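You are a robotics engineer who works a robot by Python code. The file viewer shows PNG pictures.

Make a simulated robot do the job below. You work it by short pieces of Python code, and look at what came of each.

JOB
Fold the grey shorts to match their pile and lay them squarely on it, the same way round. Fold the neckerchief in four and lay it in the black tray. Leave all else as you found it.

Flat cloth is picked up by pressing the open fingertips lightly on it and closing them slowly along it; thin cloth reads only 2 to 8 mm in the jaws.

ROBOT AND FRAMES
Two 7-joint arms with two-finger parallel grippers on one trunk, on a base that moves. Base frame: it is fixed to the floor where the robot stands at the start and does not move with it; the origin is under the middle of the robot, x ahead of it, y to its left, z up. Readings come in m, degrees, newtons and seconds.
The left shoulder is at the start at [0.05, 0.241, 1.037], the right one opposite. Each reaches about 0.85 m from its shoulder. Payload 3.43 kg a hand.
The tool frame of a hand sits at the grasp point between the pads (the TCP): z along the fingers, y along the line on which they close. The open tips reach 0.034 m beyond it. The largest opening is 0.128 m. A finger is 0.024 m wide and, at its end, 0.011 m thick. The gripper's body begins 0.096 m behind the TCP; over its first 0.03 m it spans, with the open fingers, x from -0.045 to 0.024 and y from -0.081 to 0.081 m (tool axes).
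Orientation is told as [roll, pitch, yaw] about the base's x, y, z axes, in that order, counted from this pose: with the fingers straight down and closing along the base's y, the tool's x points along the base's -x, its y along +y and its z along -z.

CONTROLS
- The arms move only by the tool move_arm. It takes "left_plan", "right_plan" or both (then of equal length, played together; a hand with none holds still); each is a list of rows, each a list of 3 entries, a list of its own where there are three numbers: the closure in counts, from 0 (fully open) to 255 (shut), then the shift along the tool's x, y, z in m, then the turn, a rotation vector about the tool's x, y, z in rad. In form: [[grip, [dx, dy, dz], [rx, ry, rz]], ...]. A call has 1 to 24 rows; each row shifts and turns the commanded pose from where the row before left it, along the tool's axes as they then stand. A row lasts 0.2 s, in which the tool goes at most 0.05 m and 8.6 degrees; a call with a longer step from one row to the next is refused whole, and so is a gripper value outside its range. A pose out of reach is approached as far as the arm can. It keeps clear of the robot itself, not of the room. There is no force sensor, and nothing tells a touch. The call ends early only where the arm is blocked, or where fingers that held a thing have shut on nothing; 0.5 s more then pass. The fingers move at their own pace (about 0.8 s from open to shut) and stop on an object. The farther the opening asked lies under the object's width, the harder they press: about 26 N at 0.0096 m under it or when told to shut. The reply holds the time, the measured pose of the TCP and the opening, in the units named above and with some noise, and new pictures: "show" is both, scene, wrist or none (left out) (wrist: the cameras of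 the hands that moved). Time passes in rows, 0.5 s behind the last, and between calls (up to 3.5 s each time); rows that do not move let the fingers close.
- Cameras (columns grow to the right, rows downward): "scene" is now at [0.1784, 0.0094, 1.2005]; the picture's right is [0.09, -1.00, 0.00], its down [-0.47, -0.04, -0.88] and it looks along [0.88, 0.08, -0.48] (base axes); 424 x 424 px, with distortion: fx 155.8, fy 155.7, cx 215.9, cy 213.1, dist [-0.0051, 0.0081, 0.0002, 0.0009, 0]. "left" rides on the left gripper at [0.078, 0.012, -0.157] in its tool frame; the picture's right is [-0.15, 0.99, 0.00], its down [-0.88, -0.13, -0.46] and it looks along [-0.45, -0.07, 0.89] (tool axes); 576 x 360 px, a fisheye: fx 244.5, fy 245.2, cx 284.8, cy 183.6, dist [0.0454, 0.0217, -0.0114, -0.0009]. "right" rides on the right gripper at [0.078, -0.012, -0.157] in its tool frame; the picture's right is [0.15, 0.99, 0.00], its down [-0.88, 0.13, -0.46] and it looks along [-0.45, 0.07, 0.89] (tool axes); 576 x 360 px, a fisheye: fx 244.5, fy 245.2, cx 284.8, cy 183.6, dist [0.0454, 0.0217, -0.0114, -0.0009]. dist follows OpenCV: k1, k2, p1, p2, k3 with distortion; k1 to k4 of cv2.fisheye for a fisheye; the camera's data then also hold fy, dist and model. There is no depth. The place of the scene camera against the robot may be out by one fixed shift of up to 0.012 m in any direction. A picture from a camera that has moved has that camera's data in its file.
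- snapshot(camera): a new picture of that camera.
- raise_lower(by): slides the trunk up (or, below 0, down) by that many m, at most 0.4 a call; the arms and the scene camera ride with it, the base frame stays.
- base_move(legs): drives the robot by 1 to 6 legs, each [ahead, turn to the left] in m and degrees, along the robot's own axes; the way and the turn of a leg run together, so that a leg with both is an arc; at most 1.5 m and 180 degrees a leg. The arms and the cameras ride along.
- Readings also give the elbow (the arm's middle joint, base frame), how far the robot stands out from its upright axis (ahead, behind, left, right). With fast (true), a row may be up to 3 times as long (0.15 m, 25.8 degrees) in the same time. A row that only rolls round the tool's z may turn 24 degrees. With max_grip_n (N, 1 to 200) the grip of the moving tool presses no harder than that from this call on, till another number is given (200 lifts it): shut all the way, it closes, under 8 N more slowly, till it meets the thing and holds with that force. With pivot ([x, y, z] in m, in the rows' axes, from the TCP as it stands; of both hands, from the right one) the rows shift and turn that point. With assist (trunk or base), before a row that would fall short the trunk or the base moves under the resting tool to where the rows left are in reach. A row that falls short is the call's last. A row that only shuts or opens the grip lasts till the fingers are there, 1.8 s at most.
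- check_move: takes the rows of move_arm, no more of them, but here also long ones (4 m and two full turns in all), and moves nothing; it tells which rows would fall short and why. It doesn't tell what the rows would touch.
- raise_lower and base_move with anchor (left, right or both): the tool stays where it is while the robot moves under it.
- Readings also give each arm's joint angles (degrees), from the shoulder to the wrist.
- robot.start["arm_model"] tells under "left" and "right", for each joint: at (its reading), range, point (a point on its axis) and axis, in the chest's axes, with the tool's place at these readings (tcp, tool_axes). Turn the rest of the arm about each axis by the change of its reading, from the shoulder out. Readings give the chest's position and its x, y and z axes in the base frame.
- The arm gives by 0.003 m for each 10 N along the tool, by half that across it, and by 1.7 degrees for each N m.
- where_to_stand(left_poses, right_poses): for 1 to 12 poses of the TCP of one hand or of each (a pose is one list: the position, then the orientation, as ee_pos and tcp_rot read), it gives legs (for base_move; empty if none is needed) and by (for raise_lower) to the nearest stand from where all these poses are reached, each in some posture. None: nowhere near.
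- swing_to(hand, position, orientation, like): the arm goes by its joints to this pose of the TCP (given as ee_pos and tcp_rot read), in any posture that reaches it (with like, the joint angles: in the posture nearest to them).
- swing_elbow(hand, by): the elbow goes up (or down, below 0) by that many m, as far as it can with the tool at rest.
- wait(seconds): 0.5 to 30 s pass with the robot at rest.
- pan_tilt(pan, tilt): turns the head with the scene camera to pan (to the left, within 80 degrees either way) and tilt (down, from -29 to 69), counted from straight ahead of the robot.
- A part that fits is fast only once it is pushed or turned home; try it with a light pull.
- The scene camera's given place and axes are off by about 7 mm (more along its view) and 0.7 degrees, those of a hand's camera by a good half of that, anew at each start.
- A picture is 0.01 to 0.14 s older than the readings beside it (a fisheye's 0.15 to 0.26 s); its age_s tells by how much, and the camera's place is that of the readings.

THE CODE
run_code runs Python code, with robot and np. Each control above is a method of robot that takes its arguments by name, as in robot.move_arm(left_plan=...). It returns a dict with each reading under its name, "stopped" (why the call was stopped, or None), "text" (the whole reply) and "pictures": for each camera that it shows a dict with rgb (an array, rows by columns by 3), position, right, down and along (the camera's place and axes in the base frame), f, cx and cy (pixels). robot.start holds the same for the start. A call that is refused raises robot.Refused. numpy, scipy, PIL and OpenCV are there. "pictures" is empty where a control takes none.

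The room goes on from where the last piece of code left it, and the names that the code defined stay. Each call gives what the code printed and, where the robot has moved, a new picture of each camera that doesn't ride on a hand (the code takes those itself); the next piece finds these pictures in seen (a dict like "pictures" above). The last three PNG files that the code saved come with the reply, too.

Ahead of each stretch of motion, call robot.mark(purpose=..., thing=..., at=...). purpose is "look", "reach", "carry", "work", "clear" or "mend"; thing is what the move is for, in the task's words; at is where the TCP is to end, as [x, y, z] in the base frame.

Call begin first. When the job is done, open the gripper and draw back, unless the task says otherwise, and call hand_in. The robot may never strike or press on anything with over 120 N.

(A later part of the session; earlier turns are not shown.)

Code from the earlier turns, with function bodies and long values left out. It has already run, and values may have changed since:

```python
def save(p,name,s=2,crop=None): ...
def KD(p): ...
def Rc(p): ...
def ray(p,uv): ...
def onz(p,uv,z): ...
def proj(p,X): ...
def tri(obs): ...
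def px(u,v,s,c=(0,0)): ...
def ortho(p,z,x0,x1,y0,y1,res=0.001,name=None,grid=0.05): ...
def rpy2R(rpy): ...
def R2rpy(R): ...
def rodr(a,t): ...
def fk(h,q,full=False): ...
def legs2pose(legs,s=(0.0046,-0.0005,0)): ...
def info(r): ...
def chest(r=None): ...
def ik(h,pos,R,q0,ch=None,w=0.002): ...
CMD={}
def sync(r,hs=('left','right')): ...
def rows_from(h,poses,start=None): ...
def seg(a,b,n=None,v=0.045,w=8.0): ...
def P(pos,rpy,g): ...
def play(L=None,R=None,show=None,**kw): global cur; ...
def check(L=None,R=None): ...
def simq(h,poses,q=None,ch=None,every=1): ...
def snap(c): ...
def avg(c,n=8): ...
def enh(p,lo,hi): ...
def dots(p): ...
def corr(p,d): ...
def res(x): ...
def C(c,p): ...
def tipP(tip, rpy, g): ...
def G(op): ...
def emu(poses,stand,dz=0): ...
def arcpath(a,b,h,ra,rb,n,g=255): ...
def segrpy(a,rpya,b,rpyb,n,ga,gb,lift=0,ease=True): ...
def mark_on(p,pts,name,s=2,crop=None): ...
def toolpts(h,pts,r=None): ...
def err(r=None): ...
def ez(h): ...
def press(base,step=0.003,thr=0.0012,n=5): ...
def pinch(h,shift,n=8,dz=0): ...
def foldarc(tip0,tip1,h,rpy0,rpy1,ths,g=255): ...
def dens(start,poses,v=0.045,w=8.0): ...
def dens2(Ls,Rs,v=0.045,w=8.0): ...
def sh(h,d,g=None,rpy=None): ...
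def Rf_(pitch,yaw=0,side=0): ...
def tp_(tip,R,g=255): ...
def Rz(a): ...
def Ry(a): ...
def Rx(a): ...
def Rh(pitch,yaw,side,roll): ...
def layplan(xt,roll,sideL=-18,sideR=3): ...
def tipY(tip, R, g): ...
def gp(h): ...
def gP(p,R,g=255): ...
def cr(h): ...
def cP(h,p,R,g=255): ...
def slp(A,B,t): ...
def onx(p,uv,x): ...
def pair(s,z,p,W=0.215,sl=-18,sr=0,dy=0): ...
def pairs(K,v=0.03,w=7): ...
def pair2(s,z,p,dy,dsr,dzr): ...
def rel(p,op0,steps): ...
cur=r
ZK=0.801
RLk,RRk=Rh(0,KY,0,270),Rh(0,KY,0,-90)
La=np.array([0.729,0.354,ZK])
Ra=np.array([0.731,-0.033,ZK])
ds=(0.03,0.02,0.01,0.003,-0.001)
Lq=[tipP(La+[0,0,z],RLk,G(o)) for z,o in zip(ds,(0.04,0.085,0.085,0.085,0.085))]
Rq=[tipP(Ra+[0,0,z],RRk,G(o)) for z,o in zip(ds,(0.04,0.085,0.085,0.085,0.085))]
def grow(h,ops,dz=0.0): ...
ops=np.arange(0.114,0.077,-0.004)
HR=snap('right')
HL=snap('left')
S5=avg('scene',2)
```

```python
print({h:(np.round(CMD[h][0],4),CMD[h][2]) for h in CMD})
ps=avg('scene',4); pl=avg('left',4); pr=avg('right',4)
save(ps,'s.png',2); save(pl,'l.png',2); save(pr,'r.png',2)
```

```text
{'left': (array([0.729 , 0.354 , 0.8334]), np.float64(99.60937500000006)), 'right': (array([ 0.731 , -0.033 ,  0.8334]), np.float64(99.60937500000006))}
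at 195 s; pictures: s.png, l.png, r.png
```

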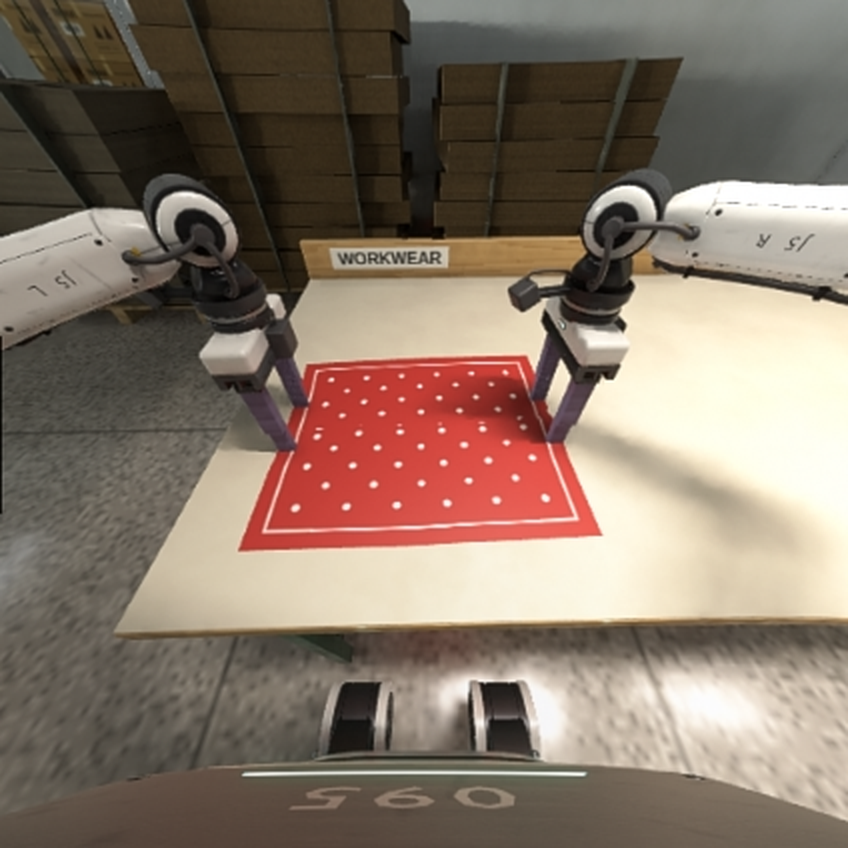

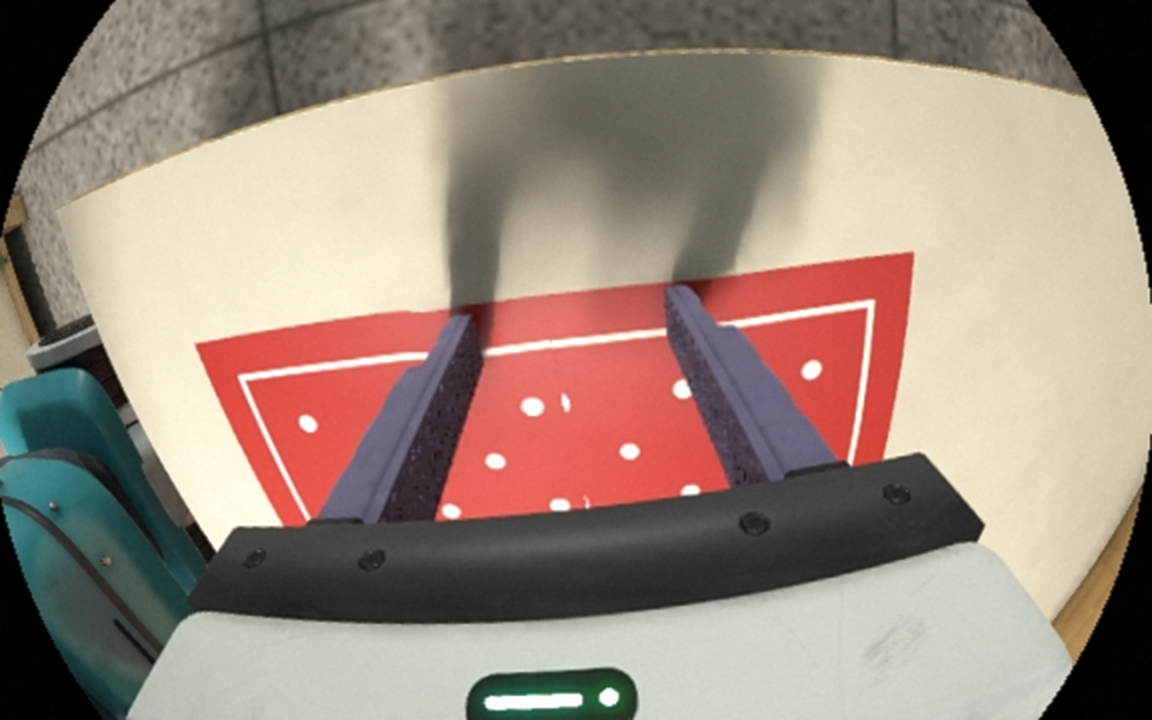

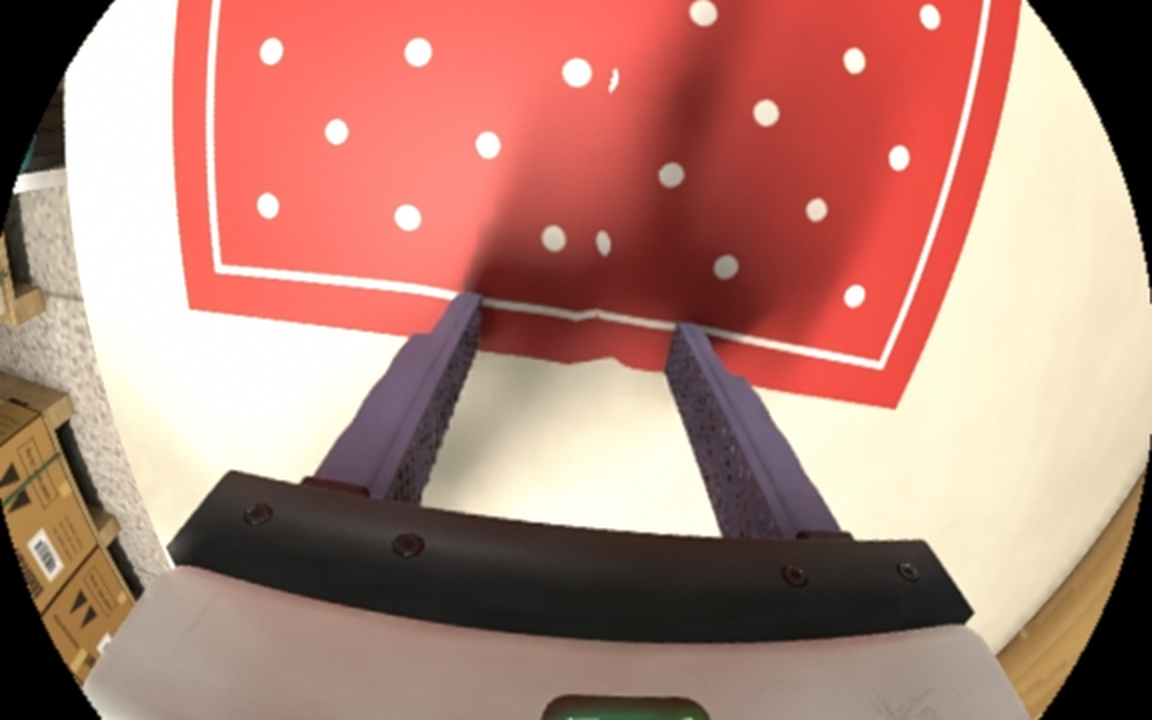

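```python
robot.mark(purpose='mend',thing='neckerchief',at=[0.729,0.455,0.8332])
n=10
ts=[0.5-0.5*np.cos(np.pi*i/n) for i in range(1,n+1)]
L=[[CMD['left'][0]+np.array([0,0.101*t,-0.0003*min(1,3*t+0.3)]),CMD['left'][1],CMD['left'][2]] for t in ts]
R=[[CMD['right'][0]+np.array([0,0.101*t,-0.0003*min(1,3*t+0.3)]),CMD['right'][1],CMD['right'][2]] for t in ts]
c=check(L,R)
if 'every row' in c['text']:
    r=play(L,R); err()
    ps=avg('scene',4); pl=avg('left',4); pr=avg('right',4)
    save(ps,'s.png',2); save(pl,'l.png',2); save(pr,'r.png',2)
```

```text
every row is in reach
stopped None | time 197.7 | left_ee_pos [0.7288, 0.454, 0.8353] | left_tcp_rot [0.1, -0.4, -88.5] | left_opening 0.0779 | left_joint angles [83.5, 54.9, -75.2, 96.2, -92.5, 99.5, 133.8] | right_ee_pos [0.7311, 0.0671, 0.835] | right_tcp_rot [0.0, 0.0, -88.5] | right_opening 0.0783 | right_joint angles [99.7, 22.1, -97.6, 85.9, -80.8, 86.7, -30.3] | robot x, y, heading [0.2365, 0.1676, -1.6] | chest position [0.2386, 0.1632, 1.0377] | 
    left meas-cmd mm [-0.2 -1.   2.2] rot [-0.4 -0.1  0. ] open 0.0779
    right meas-cmd mm [ 0.1 -0.9  1.9] rot [ 0.  0. -0.] open 0.0783
at 198 s; pictures: scene, s.png, l.png, r.png
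```

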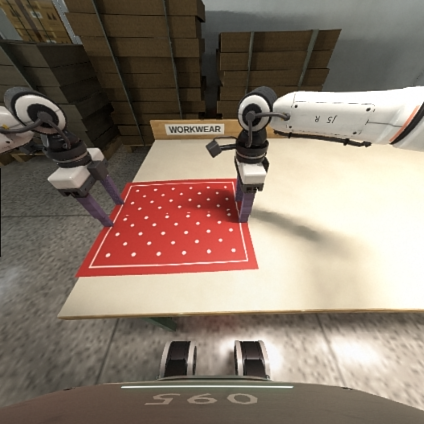

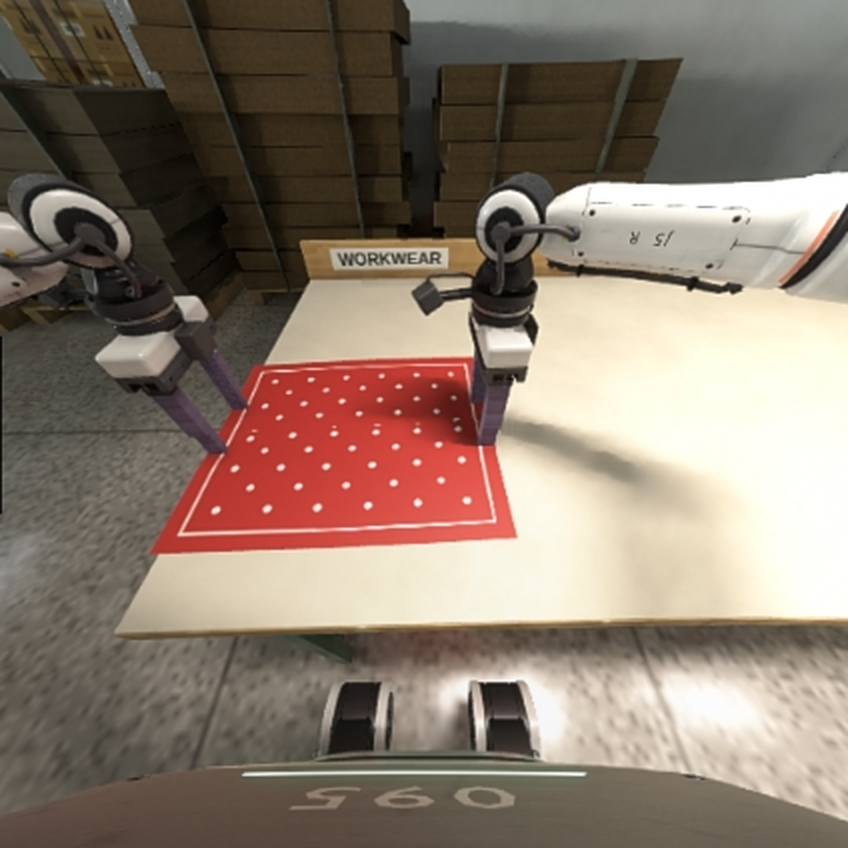

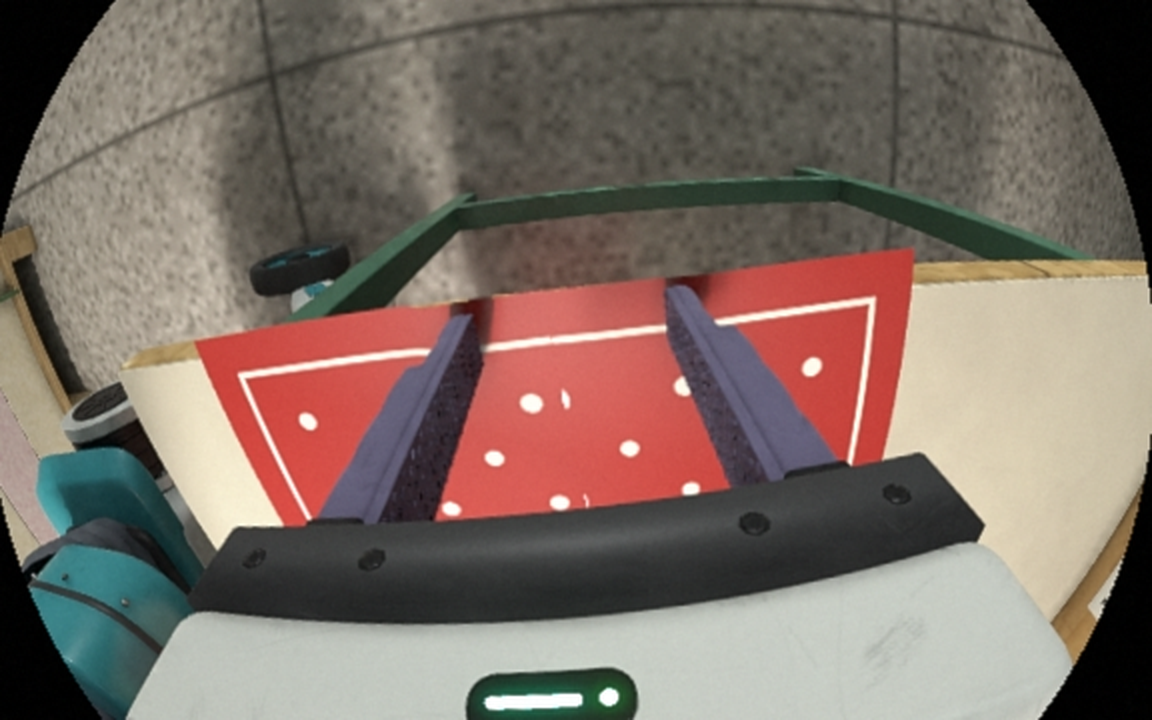

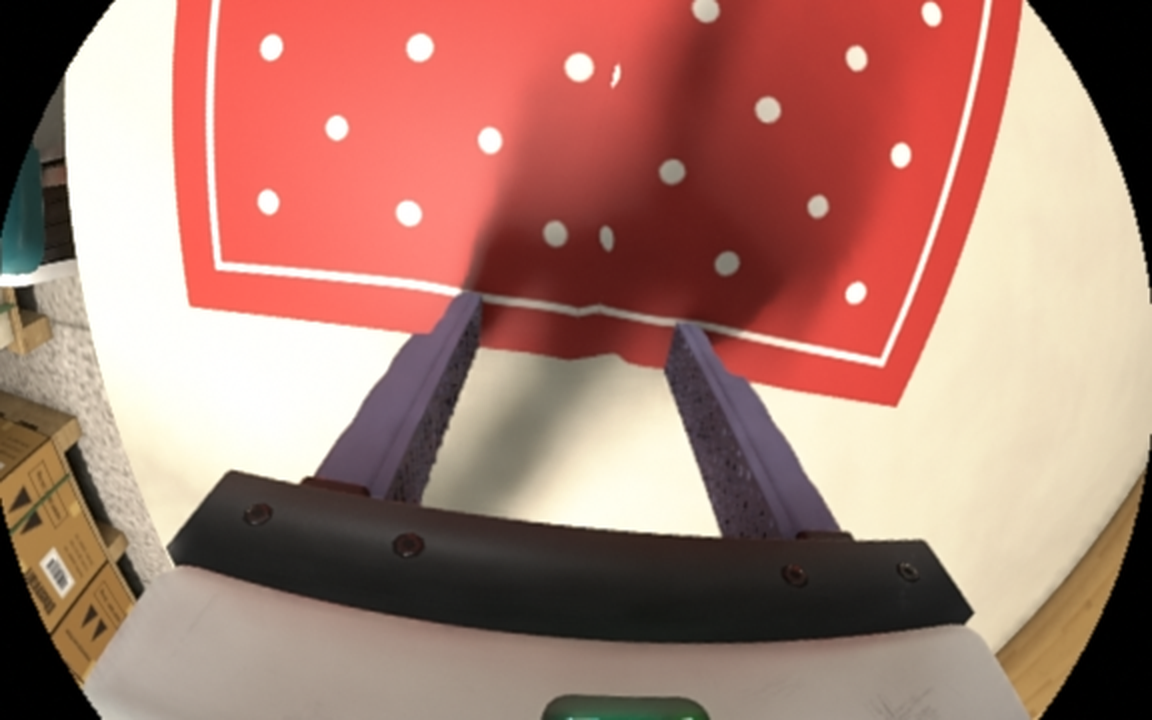

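```python
robot.mark(purpose='mend',thing='neckerchief',at=[0.729,0.450,0.8332])
pl0,Rl,gl=CMD['left']; pr0,Rr,gr=CMD['right']
Ld=[(0,0.005),(-0.012,0.008),(-0.030,0.007),(-0.036,0.003),(-0.036,0.0),(-0.036,0.0),(-0.032,0),(-0.022,0),(-0.010,0),(-0.004,0)]
Rd=[0,0,0,0,0,0,0.004,0.014,0.026,0.032]
L=[[pl0+np.array([0,a,b]),Rl,gl] for a,b in Ld]
R=[[pr0+np.array([0,a,0]),Rr,gr] for a in Rd]
c=check(L,R)
if 'every row' in c['text']:
    r=play(L,R); err()
    ps=avg('scene',4); pl=avg('left',4); pr=avg('right',4)
    save(ps,'s.png',4,(40,140,280,300)); save(pl,'l.png',2); save(pr,'r.png',2)
```

```text
every row is in reach
stopped None | time 200.0 | left_ee_pos [0.7293, 0.4497, 0.8353] | left_tcp_rot [0.1, -0.4, -88.5] | left_opening 0.0779 | left_joint angles [83.1, 54.3, -74.7, 96.1, -92.7, 99.8, 134.3] | right_ee_pos [0.7309, 0.0991, 0.835] | right_tcp_rot [0.0, 0.0, -88.5] | right_opening 0.0783 | right_joint angles [99.3, 17.0, -97.1, 82.6, -80.6, 86.8, -28.3] | robot x, y, heading [0.2365, 0.1676, -1.6] | chest position [0.2385, 0.1632, 1.0378] | 
    left meas-cmd mm [ 0.3 -1.3  2.2] rot [-0.4 -0.1  0. ] open 0.0779
    right meas-cmd mm [-0.1 -0.9  1.9] rot [ 0.  0. -0.] open 0.0783
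at 201 s; pictures: scene, s.png, l.png, r.png
```

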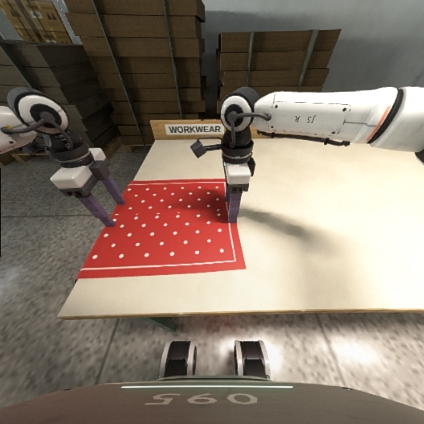

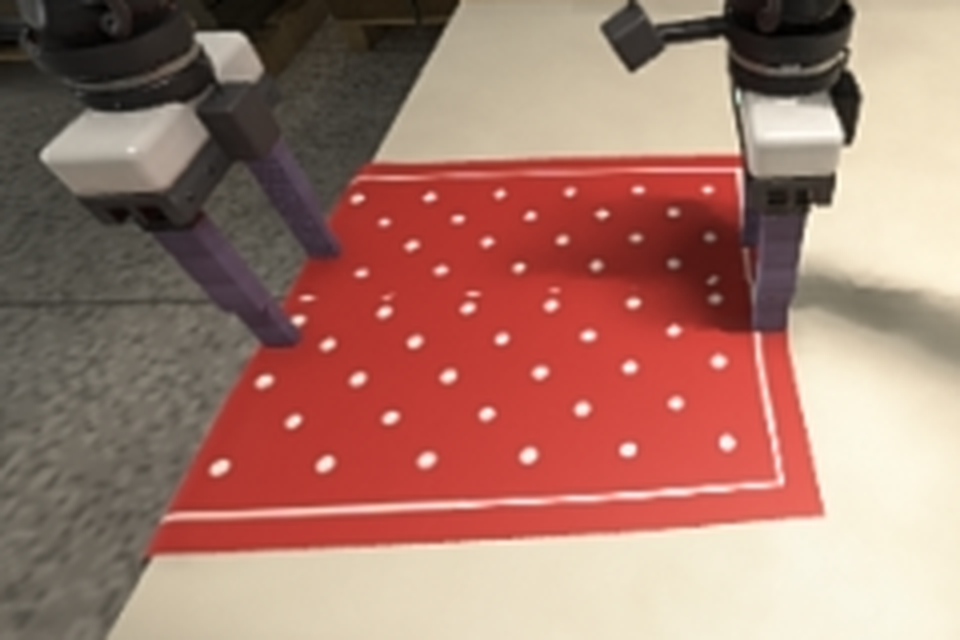

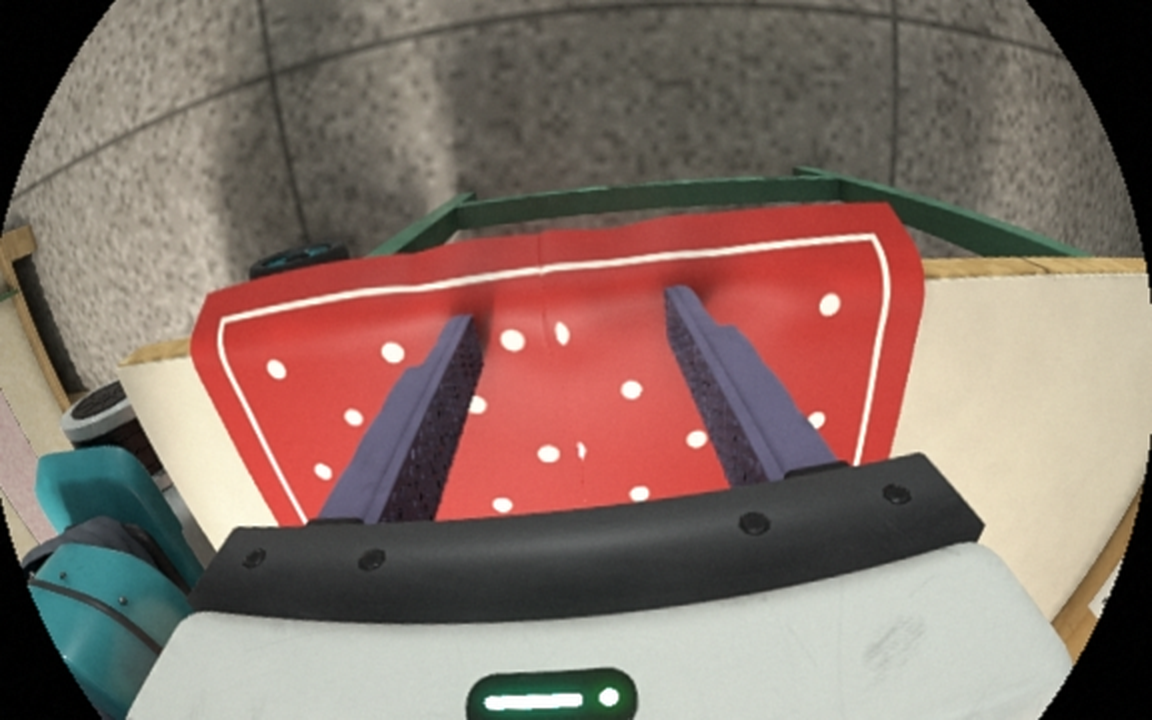

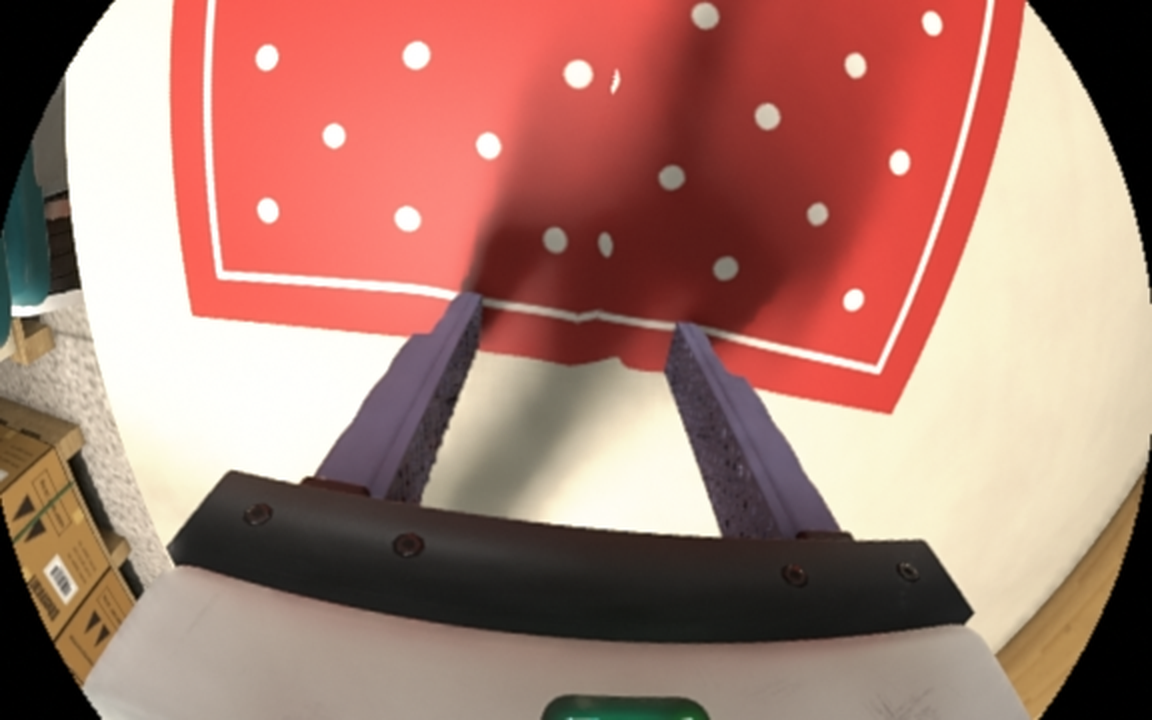

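```python
pl=avg('left',12); pr=avg('right',12)
def chan(p,c,lo,hi):
    q=dict(p); g=np.clip((p['rgb'][...,c].astype(float)-lo)/(hi-lo)*255,0,255).astype(np.uint8); q['rgb']=np.dstack([g]*3); return q
save(pl,'l.png',8,(215,100,355,255)); save(chan(pl,0,150,255),'l2.png',5,(90,90,470,265)); save(pr,'r.png',7,(230,20,360,195))
```

```text
at 201 s; pictures: l.png, l2.png, r.png
```

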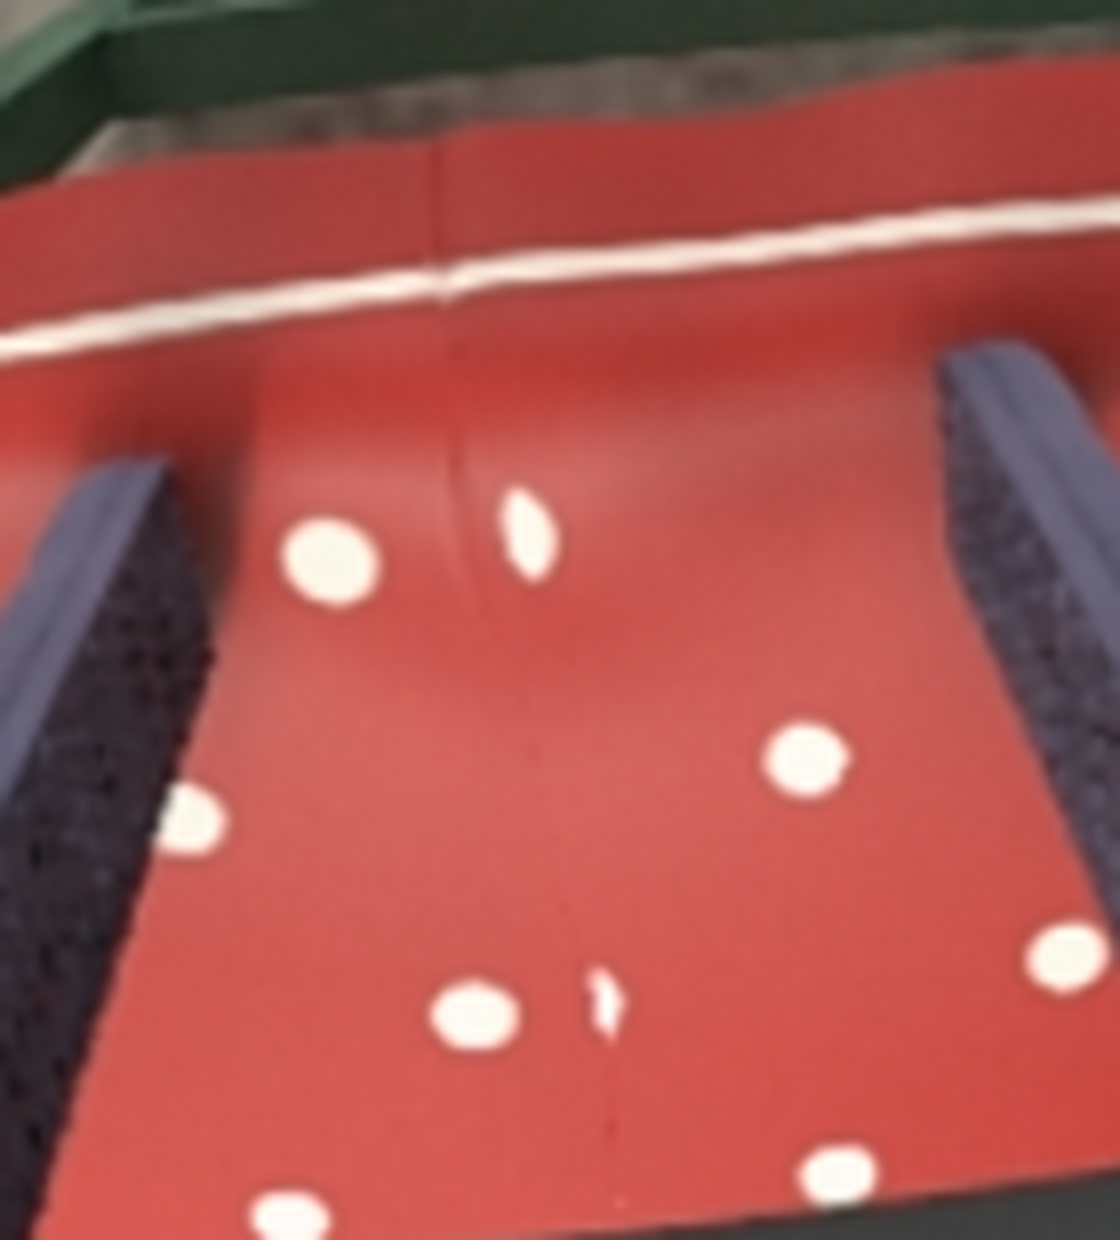

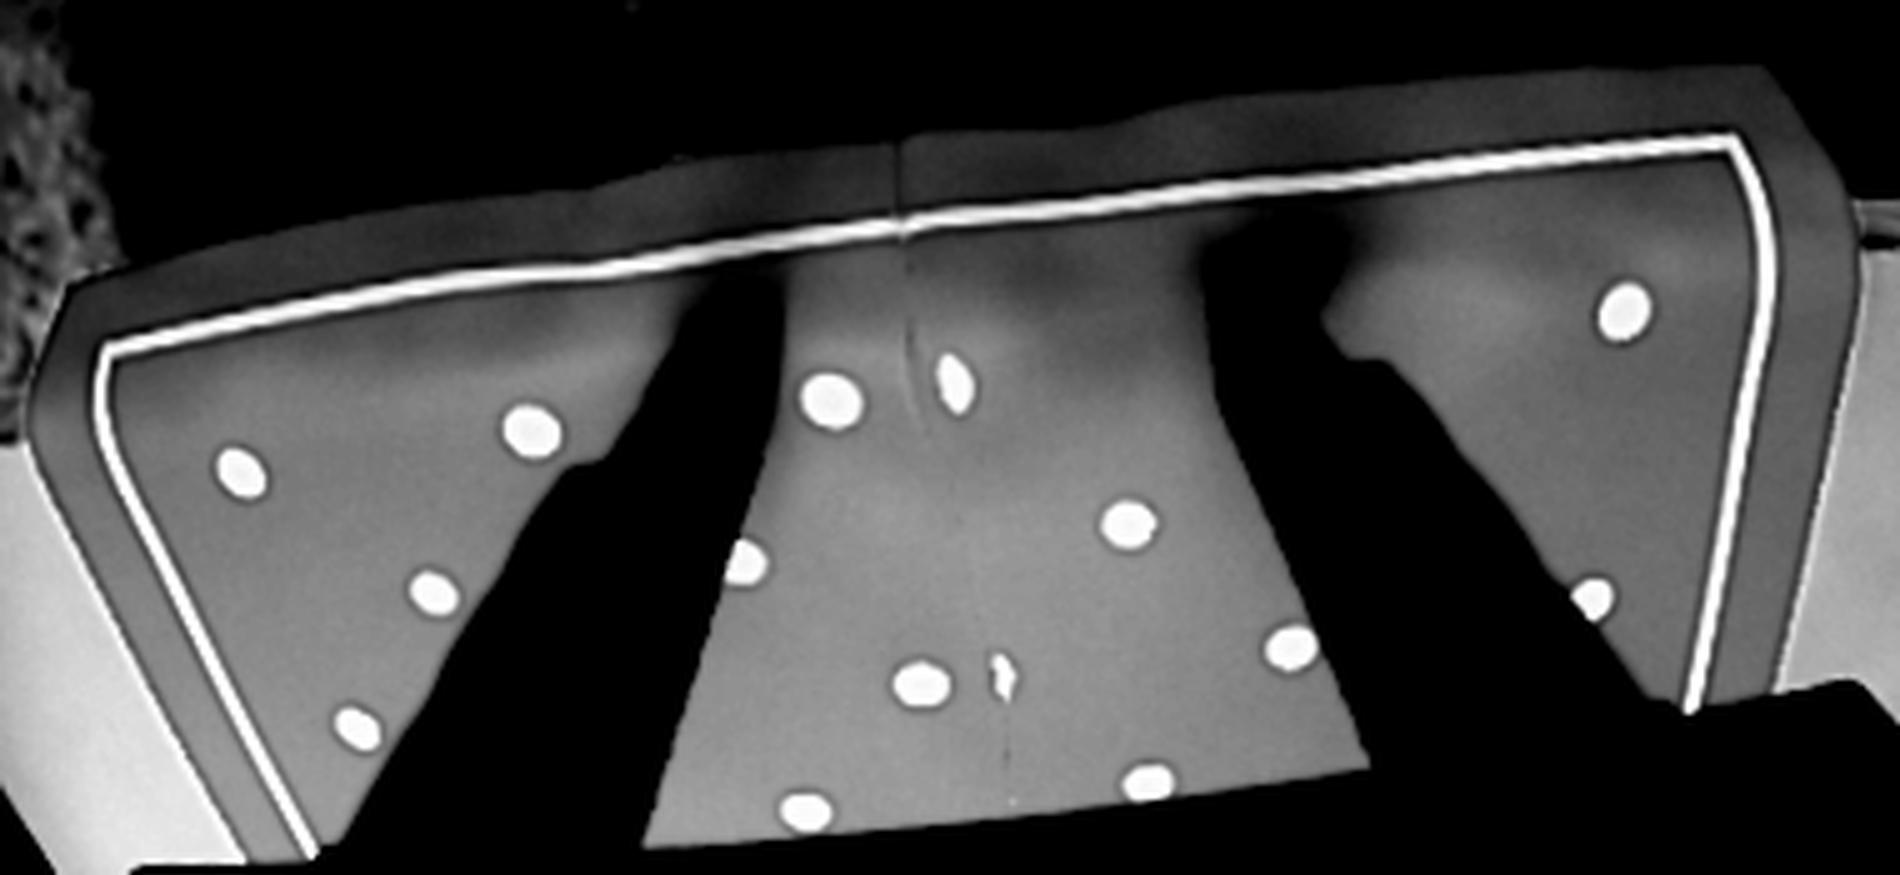

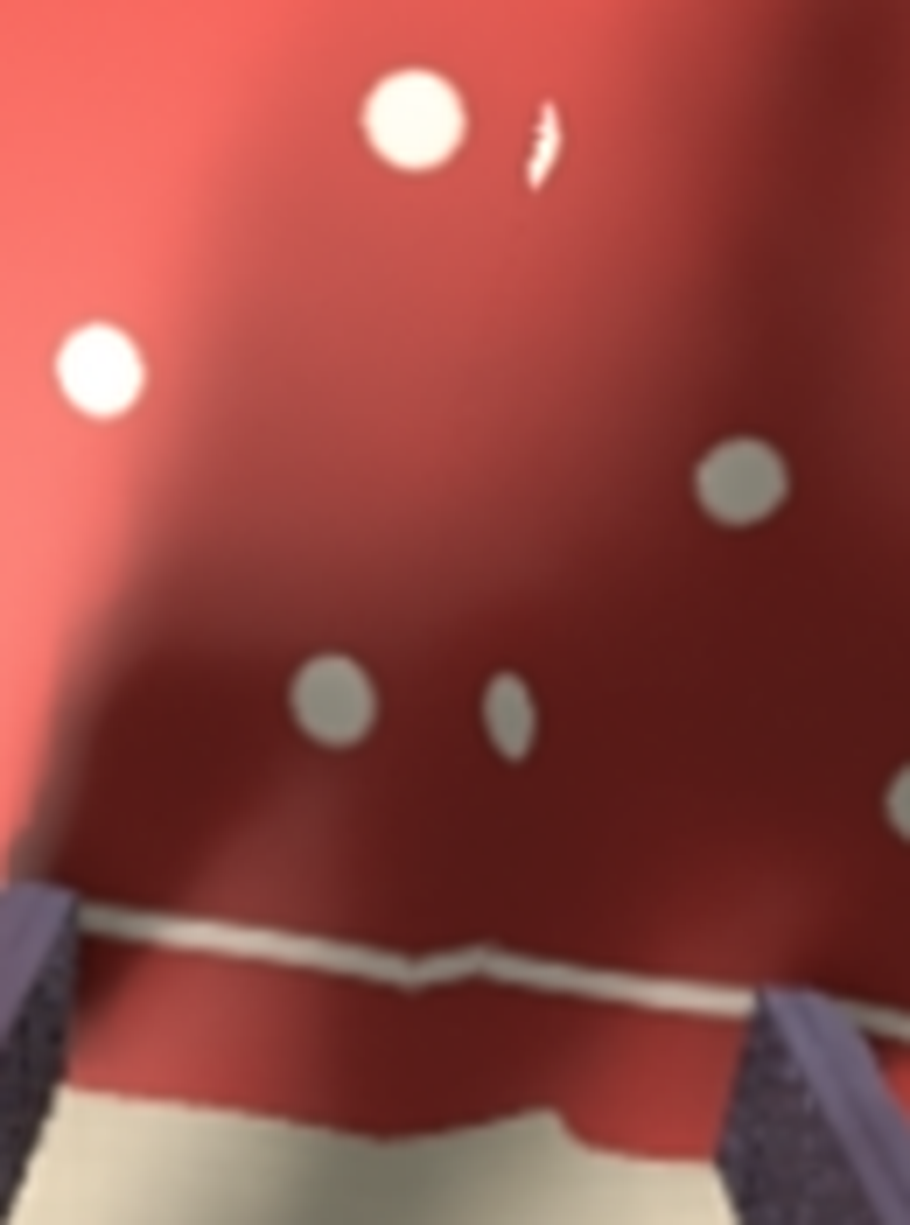

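```python
ps=avg('scene',10); pc=C('scene',ps)
ortho(pc,0.801,0.40,0.98,-0.02,0.56,0.0006,'o1.png')
ortho(pl,0.801,0.40,0.98,0.30,0.56,0.0006,'o2.png')
ortho(pr,0.801,0.40,0.98,-0.02,0.56,0.0006,'o3.png')
print(cur['text'])
```

```text
time: 200.0
left_ee_pos: [0.7293, 0.4497, 0.8353]
left_tcp_rot: [0.1, -0.4, -88.5]
left_opening: 0.0779
left_joint angles: [83.1, 54.3, -74.7, 96.1, -92.7, 99.8, 134.3]
left_elbow: [0.499, 0.637, 1.019]
right_ee_pos: [0.7309, 0.0991, 0.835]
right_tcp_rot: [0.0, 0.0, -88.5]
right_opening: 0.0783
right_joint angles: [99.3, 17.0, -97.1, 82.6, -80.6, 86.8, -28.3]
right_elbow: [0.578, -0.159, 1.084]
left joints allow a turn about the tool's z of: [300.0, -30.0]
right joints allow a turn about the tool's z of: [220.0, -140.0]
trunk travel left (down, up): [-0.209, 0.192]
robot x, y, heading: [0.2365, 0.1676, -1.6]
stands out: [0.56, 0.28, 0.55, 0.38]
chest position: [0.2385, 0.1632, 1.0378]
chest axes: [[0.9996, -0.0295, 0.0007], [0.0295, 0.9996, 0.0002], [-0.0007, -0.0002, 1.0]]
head pan, tilt: [0.1, 47.9]
at 201 s; pictures: o1.png, o2.png, o3.png
```

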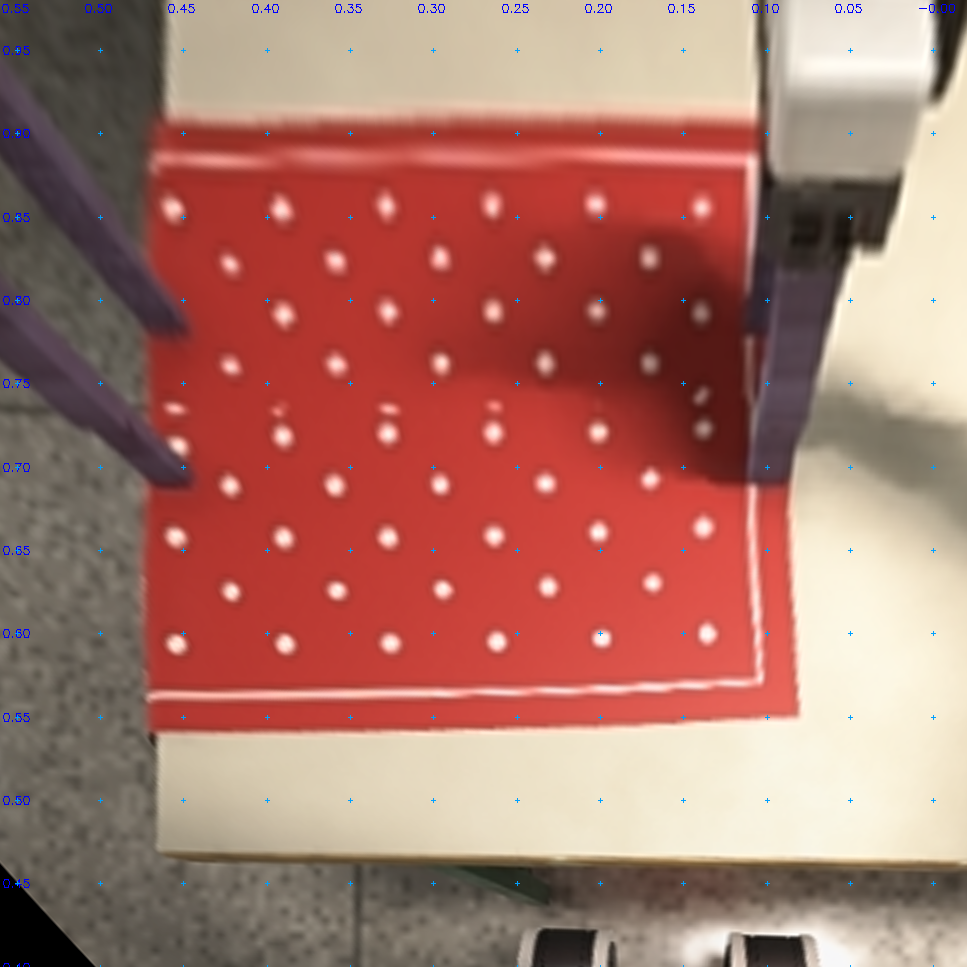

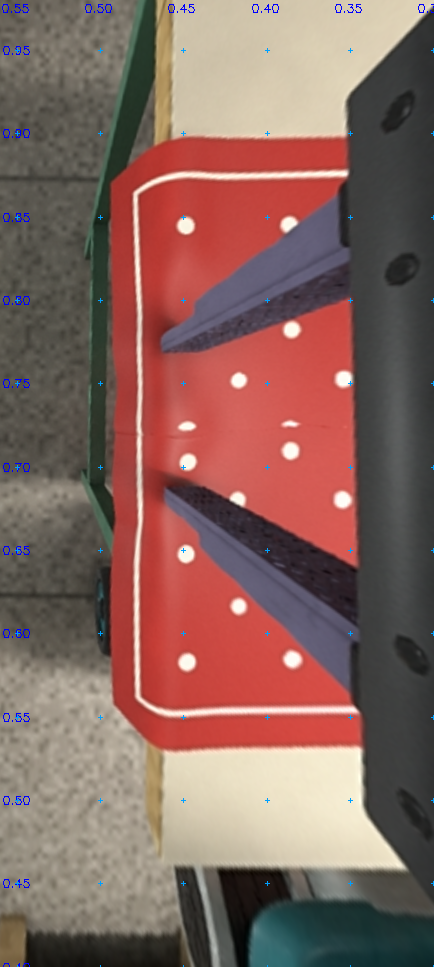

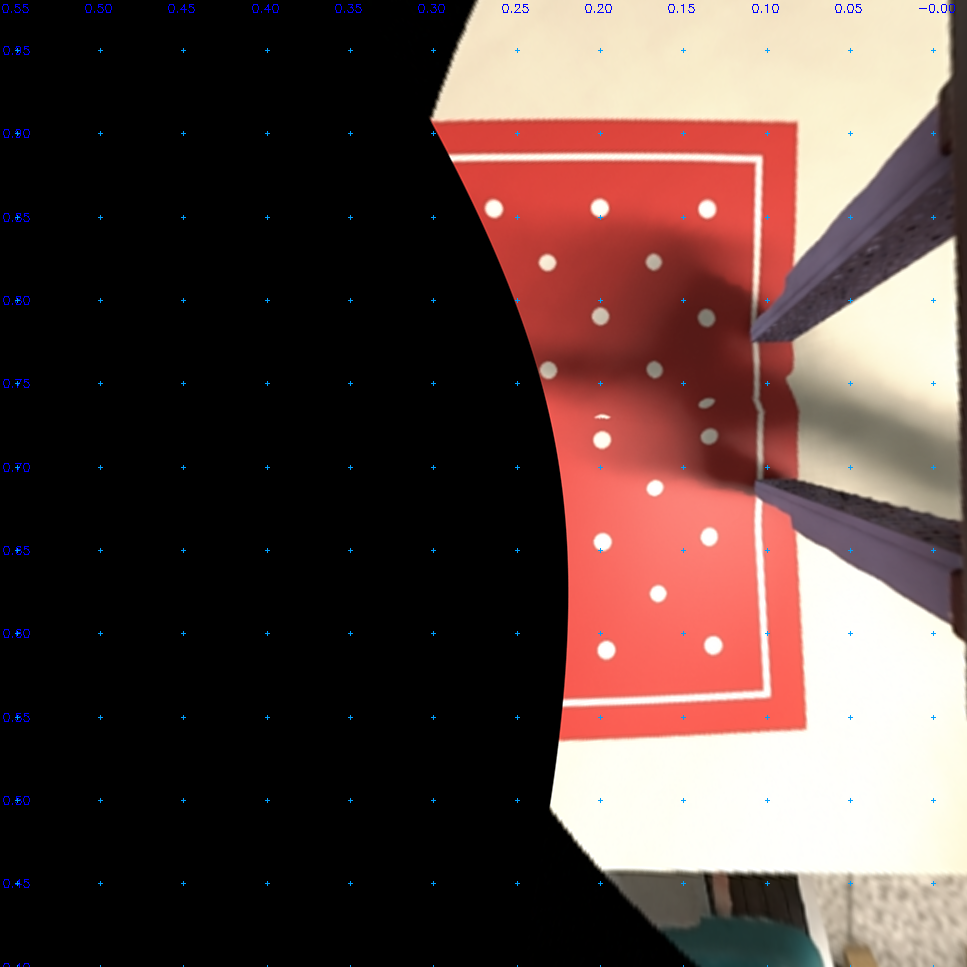

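```python
robot.mark(purpose='work',thing='neckerchief',at=[0.644,0.370,0.832])
n=13
pl0,Rl,gl=CMD['left']; pr0,Rr,gr=CMD['right']
L=[];R=[]
for i in range(1,n+1):
    t=i/n; s=0.5-0.5*np.cos(np.pi*t)
    sy=0.5-0.5*np.cos(np.pi*min(1,t/0.7))
    u=np.clip((t-0.42)/0.5,0,1); dz=-0.0013*np.clip((t-0.2)/0.2,0,1)
    g=gl*(1-u)
    L.append([pl0+np.array([-0.085*s,-0.08*sy,dz]),Rl,g]); R.append([pr0+np.array([-0.099*s,-0.08*sy,dz]),Rr,g])
c=check(L,R)
if 'every row' in c['text']:
    r=play(L,R); err()
    ps=avg('scene',6); pl=avg('left',4); pr=avg('right',4)
    ortho(C('scene',ps),0.801,0.38,0.92,-0.06,0.50,0.0006,'o1.png'); save(pl,'l.png',2); save(pr,'r.png',2)
```

```text
every row is in reach
stopped None | time 204.2 | left_ee_pos [0.645, 0.3706, 0.8352] | left_tcp_rot [0.1, -0.2, -88.5] | left_opening 0.1273 | left_joint angles [82.4, 52.8, -74.9, 117.2, -89.9, 100.0, 157.1] | right_ee_pos [0.633, 0.0211, 0.8351] | right_tcp_rot [0.0, 0.0, -88.8] | right_opening 0.1273 | right_joint angles [101.3, 37.7, -97.2, 113.8, -81.9, 86.2, -17.6] | robot x, y, heading [0.2365, 0.1676, -1.6] | chest position [0.2386, 0.1633, 1.0397] | 
    left meas-cmd mm [ 1.  -0.4  3.4] rot [-0.2 -0.1  0. ] open 0.1273
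    right meas-cmd mm [1.  1.1 3.3] rot [ 0.   0.  -0.3] open 0.1273
at 205 s; pictures: scene, o1.png, l.png, r.png
```

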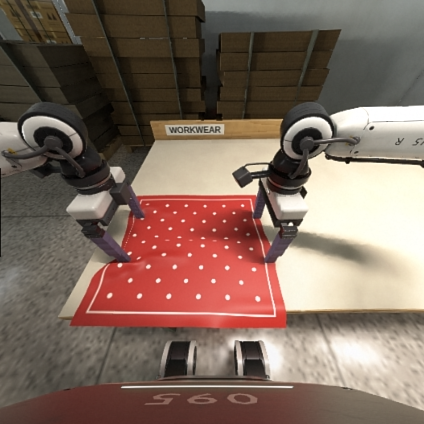

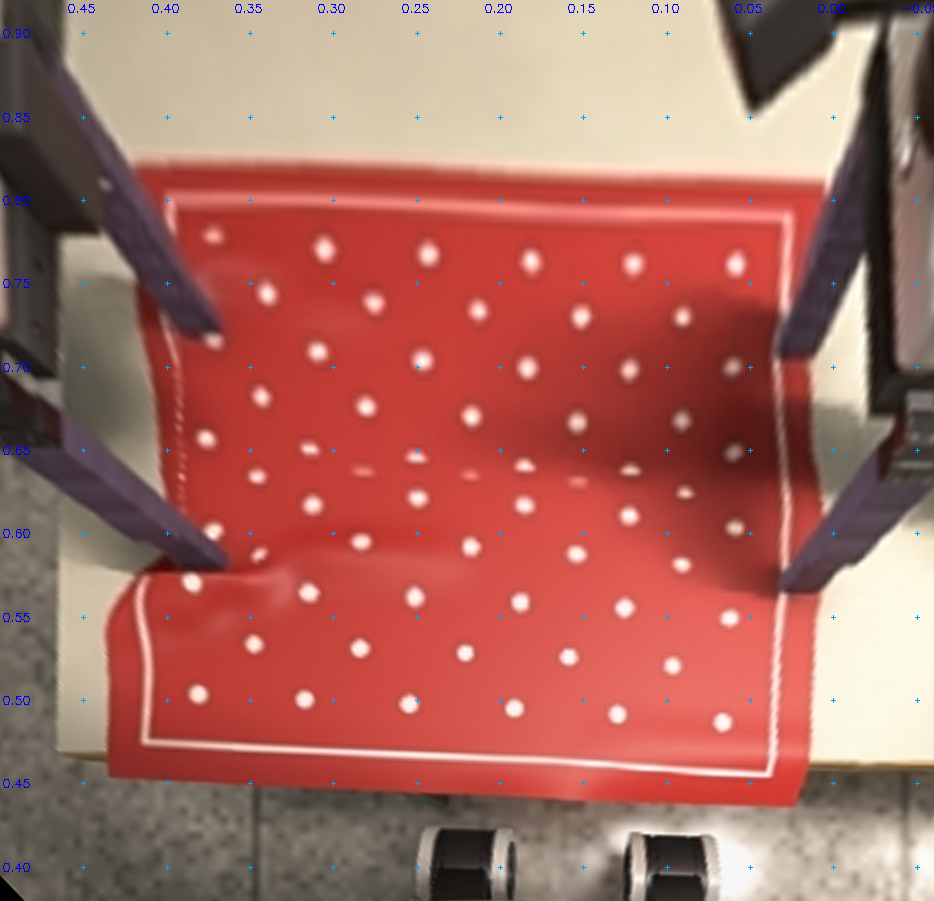

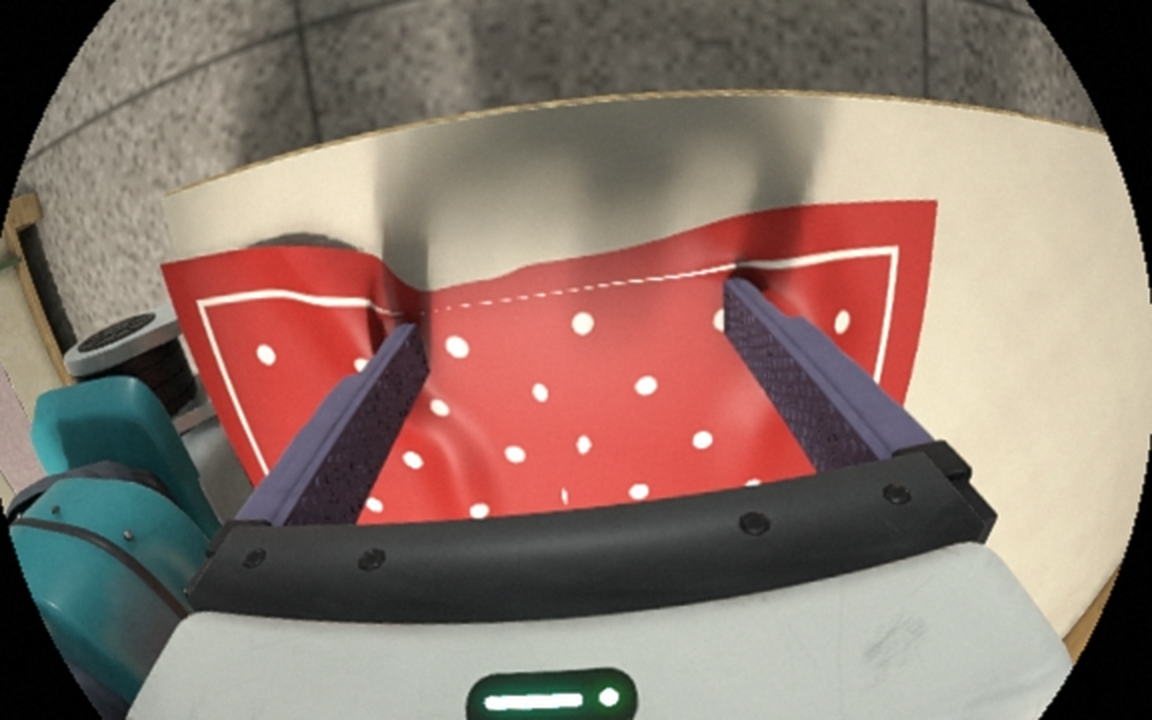

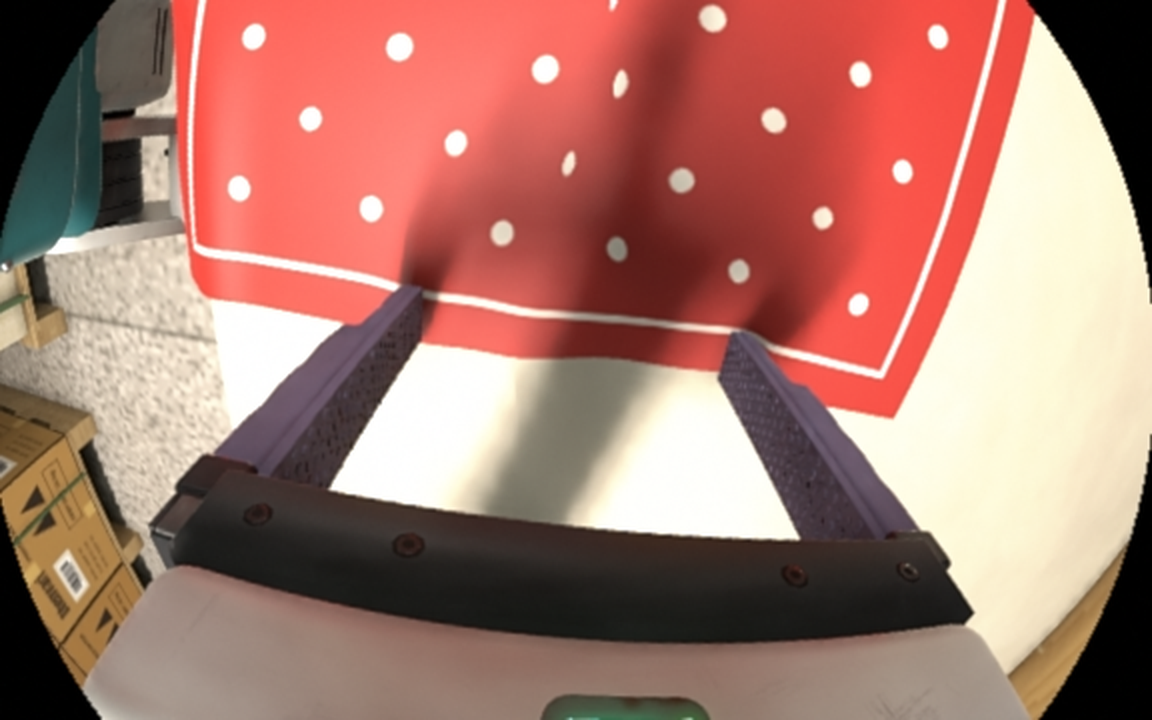

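```python
robot.mark(purpose='work',thing='neckerchief',at=[0.616,0.370,0.833])
n=6
pl0,Rl,gl=CMD['left']; pr0,Rr,gr=CMD['right']
L=[];R=[]
for i in range(1,n+1):
    t=i/n; s=0.5-0.5*np.cos(np.pi*t); dz=0.0011*min(1,2*t)
    L.append([pl0+np.array([-0.028*s,0,dz]),Rl,0]); R.append([pr0+np.array([-0.007*s,0,dz]),Rr,0])
c=check(L,R)
if 'every row' in c['text']:
    r=play(L,R); err()
    ps=avg('scene',6); pl=avg('left',4); pr=avg('right',4)
    ortho(C('scene',ps),0.801,0.38,0.92,-0.06,0.50,0.0006,'o1.png'); save(pl,'l.png',2); save(pr,'r.png',2)
```

```text
every row is in reach
stopped None | time 206.0 | left_ee_pos [0.6169, 0.3701, 0.8353] | left_tcp_rot [0.1, -0.2, -88.5] | left_opening 0.1277 | left_joint angles [81.9, 55.1, -74.3, 123.5, -88.8, 100.0, 161.1] | right_ee_pos [0.6261, 0.0207, 0.8351] | right_tcp_rot [0.0, 0.1, -88.7] | right_opening 0.1277 | right_joint angles [101.4, 38.3, -97.1, 115.4, -81.9, 86.1, -16.7] | robot x, y, heading [0.2365, 0.1676, -1.6] | chest position [0.2388, 0.1633, 1.0397] | 
    left meas-cmd mm [ 0.9 -0.9  2.4] rot [-0.2 -0.1  0. ] open 0.1277
    right meas-cmd mm [1.1 0.7 2.2] rot [ 0.1  0.  -0.2] open 0.1277
at 206 s; pictures: scene, o1.png, l.png, r.png
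```

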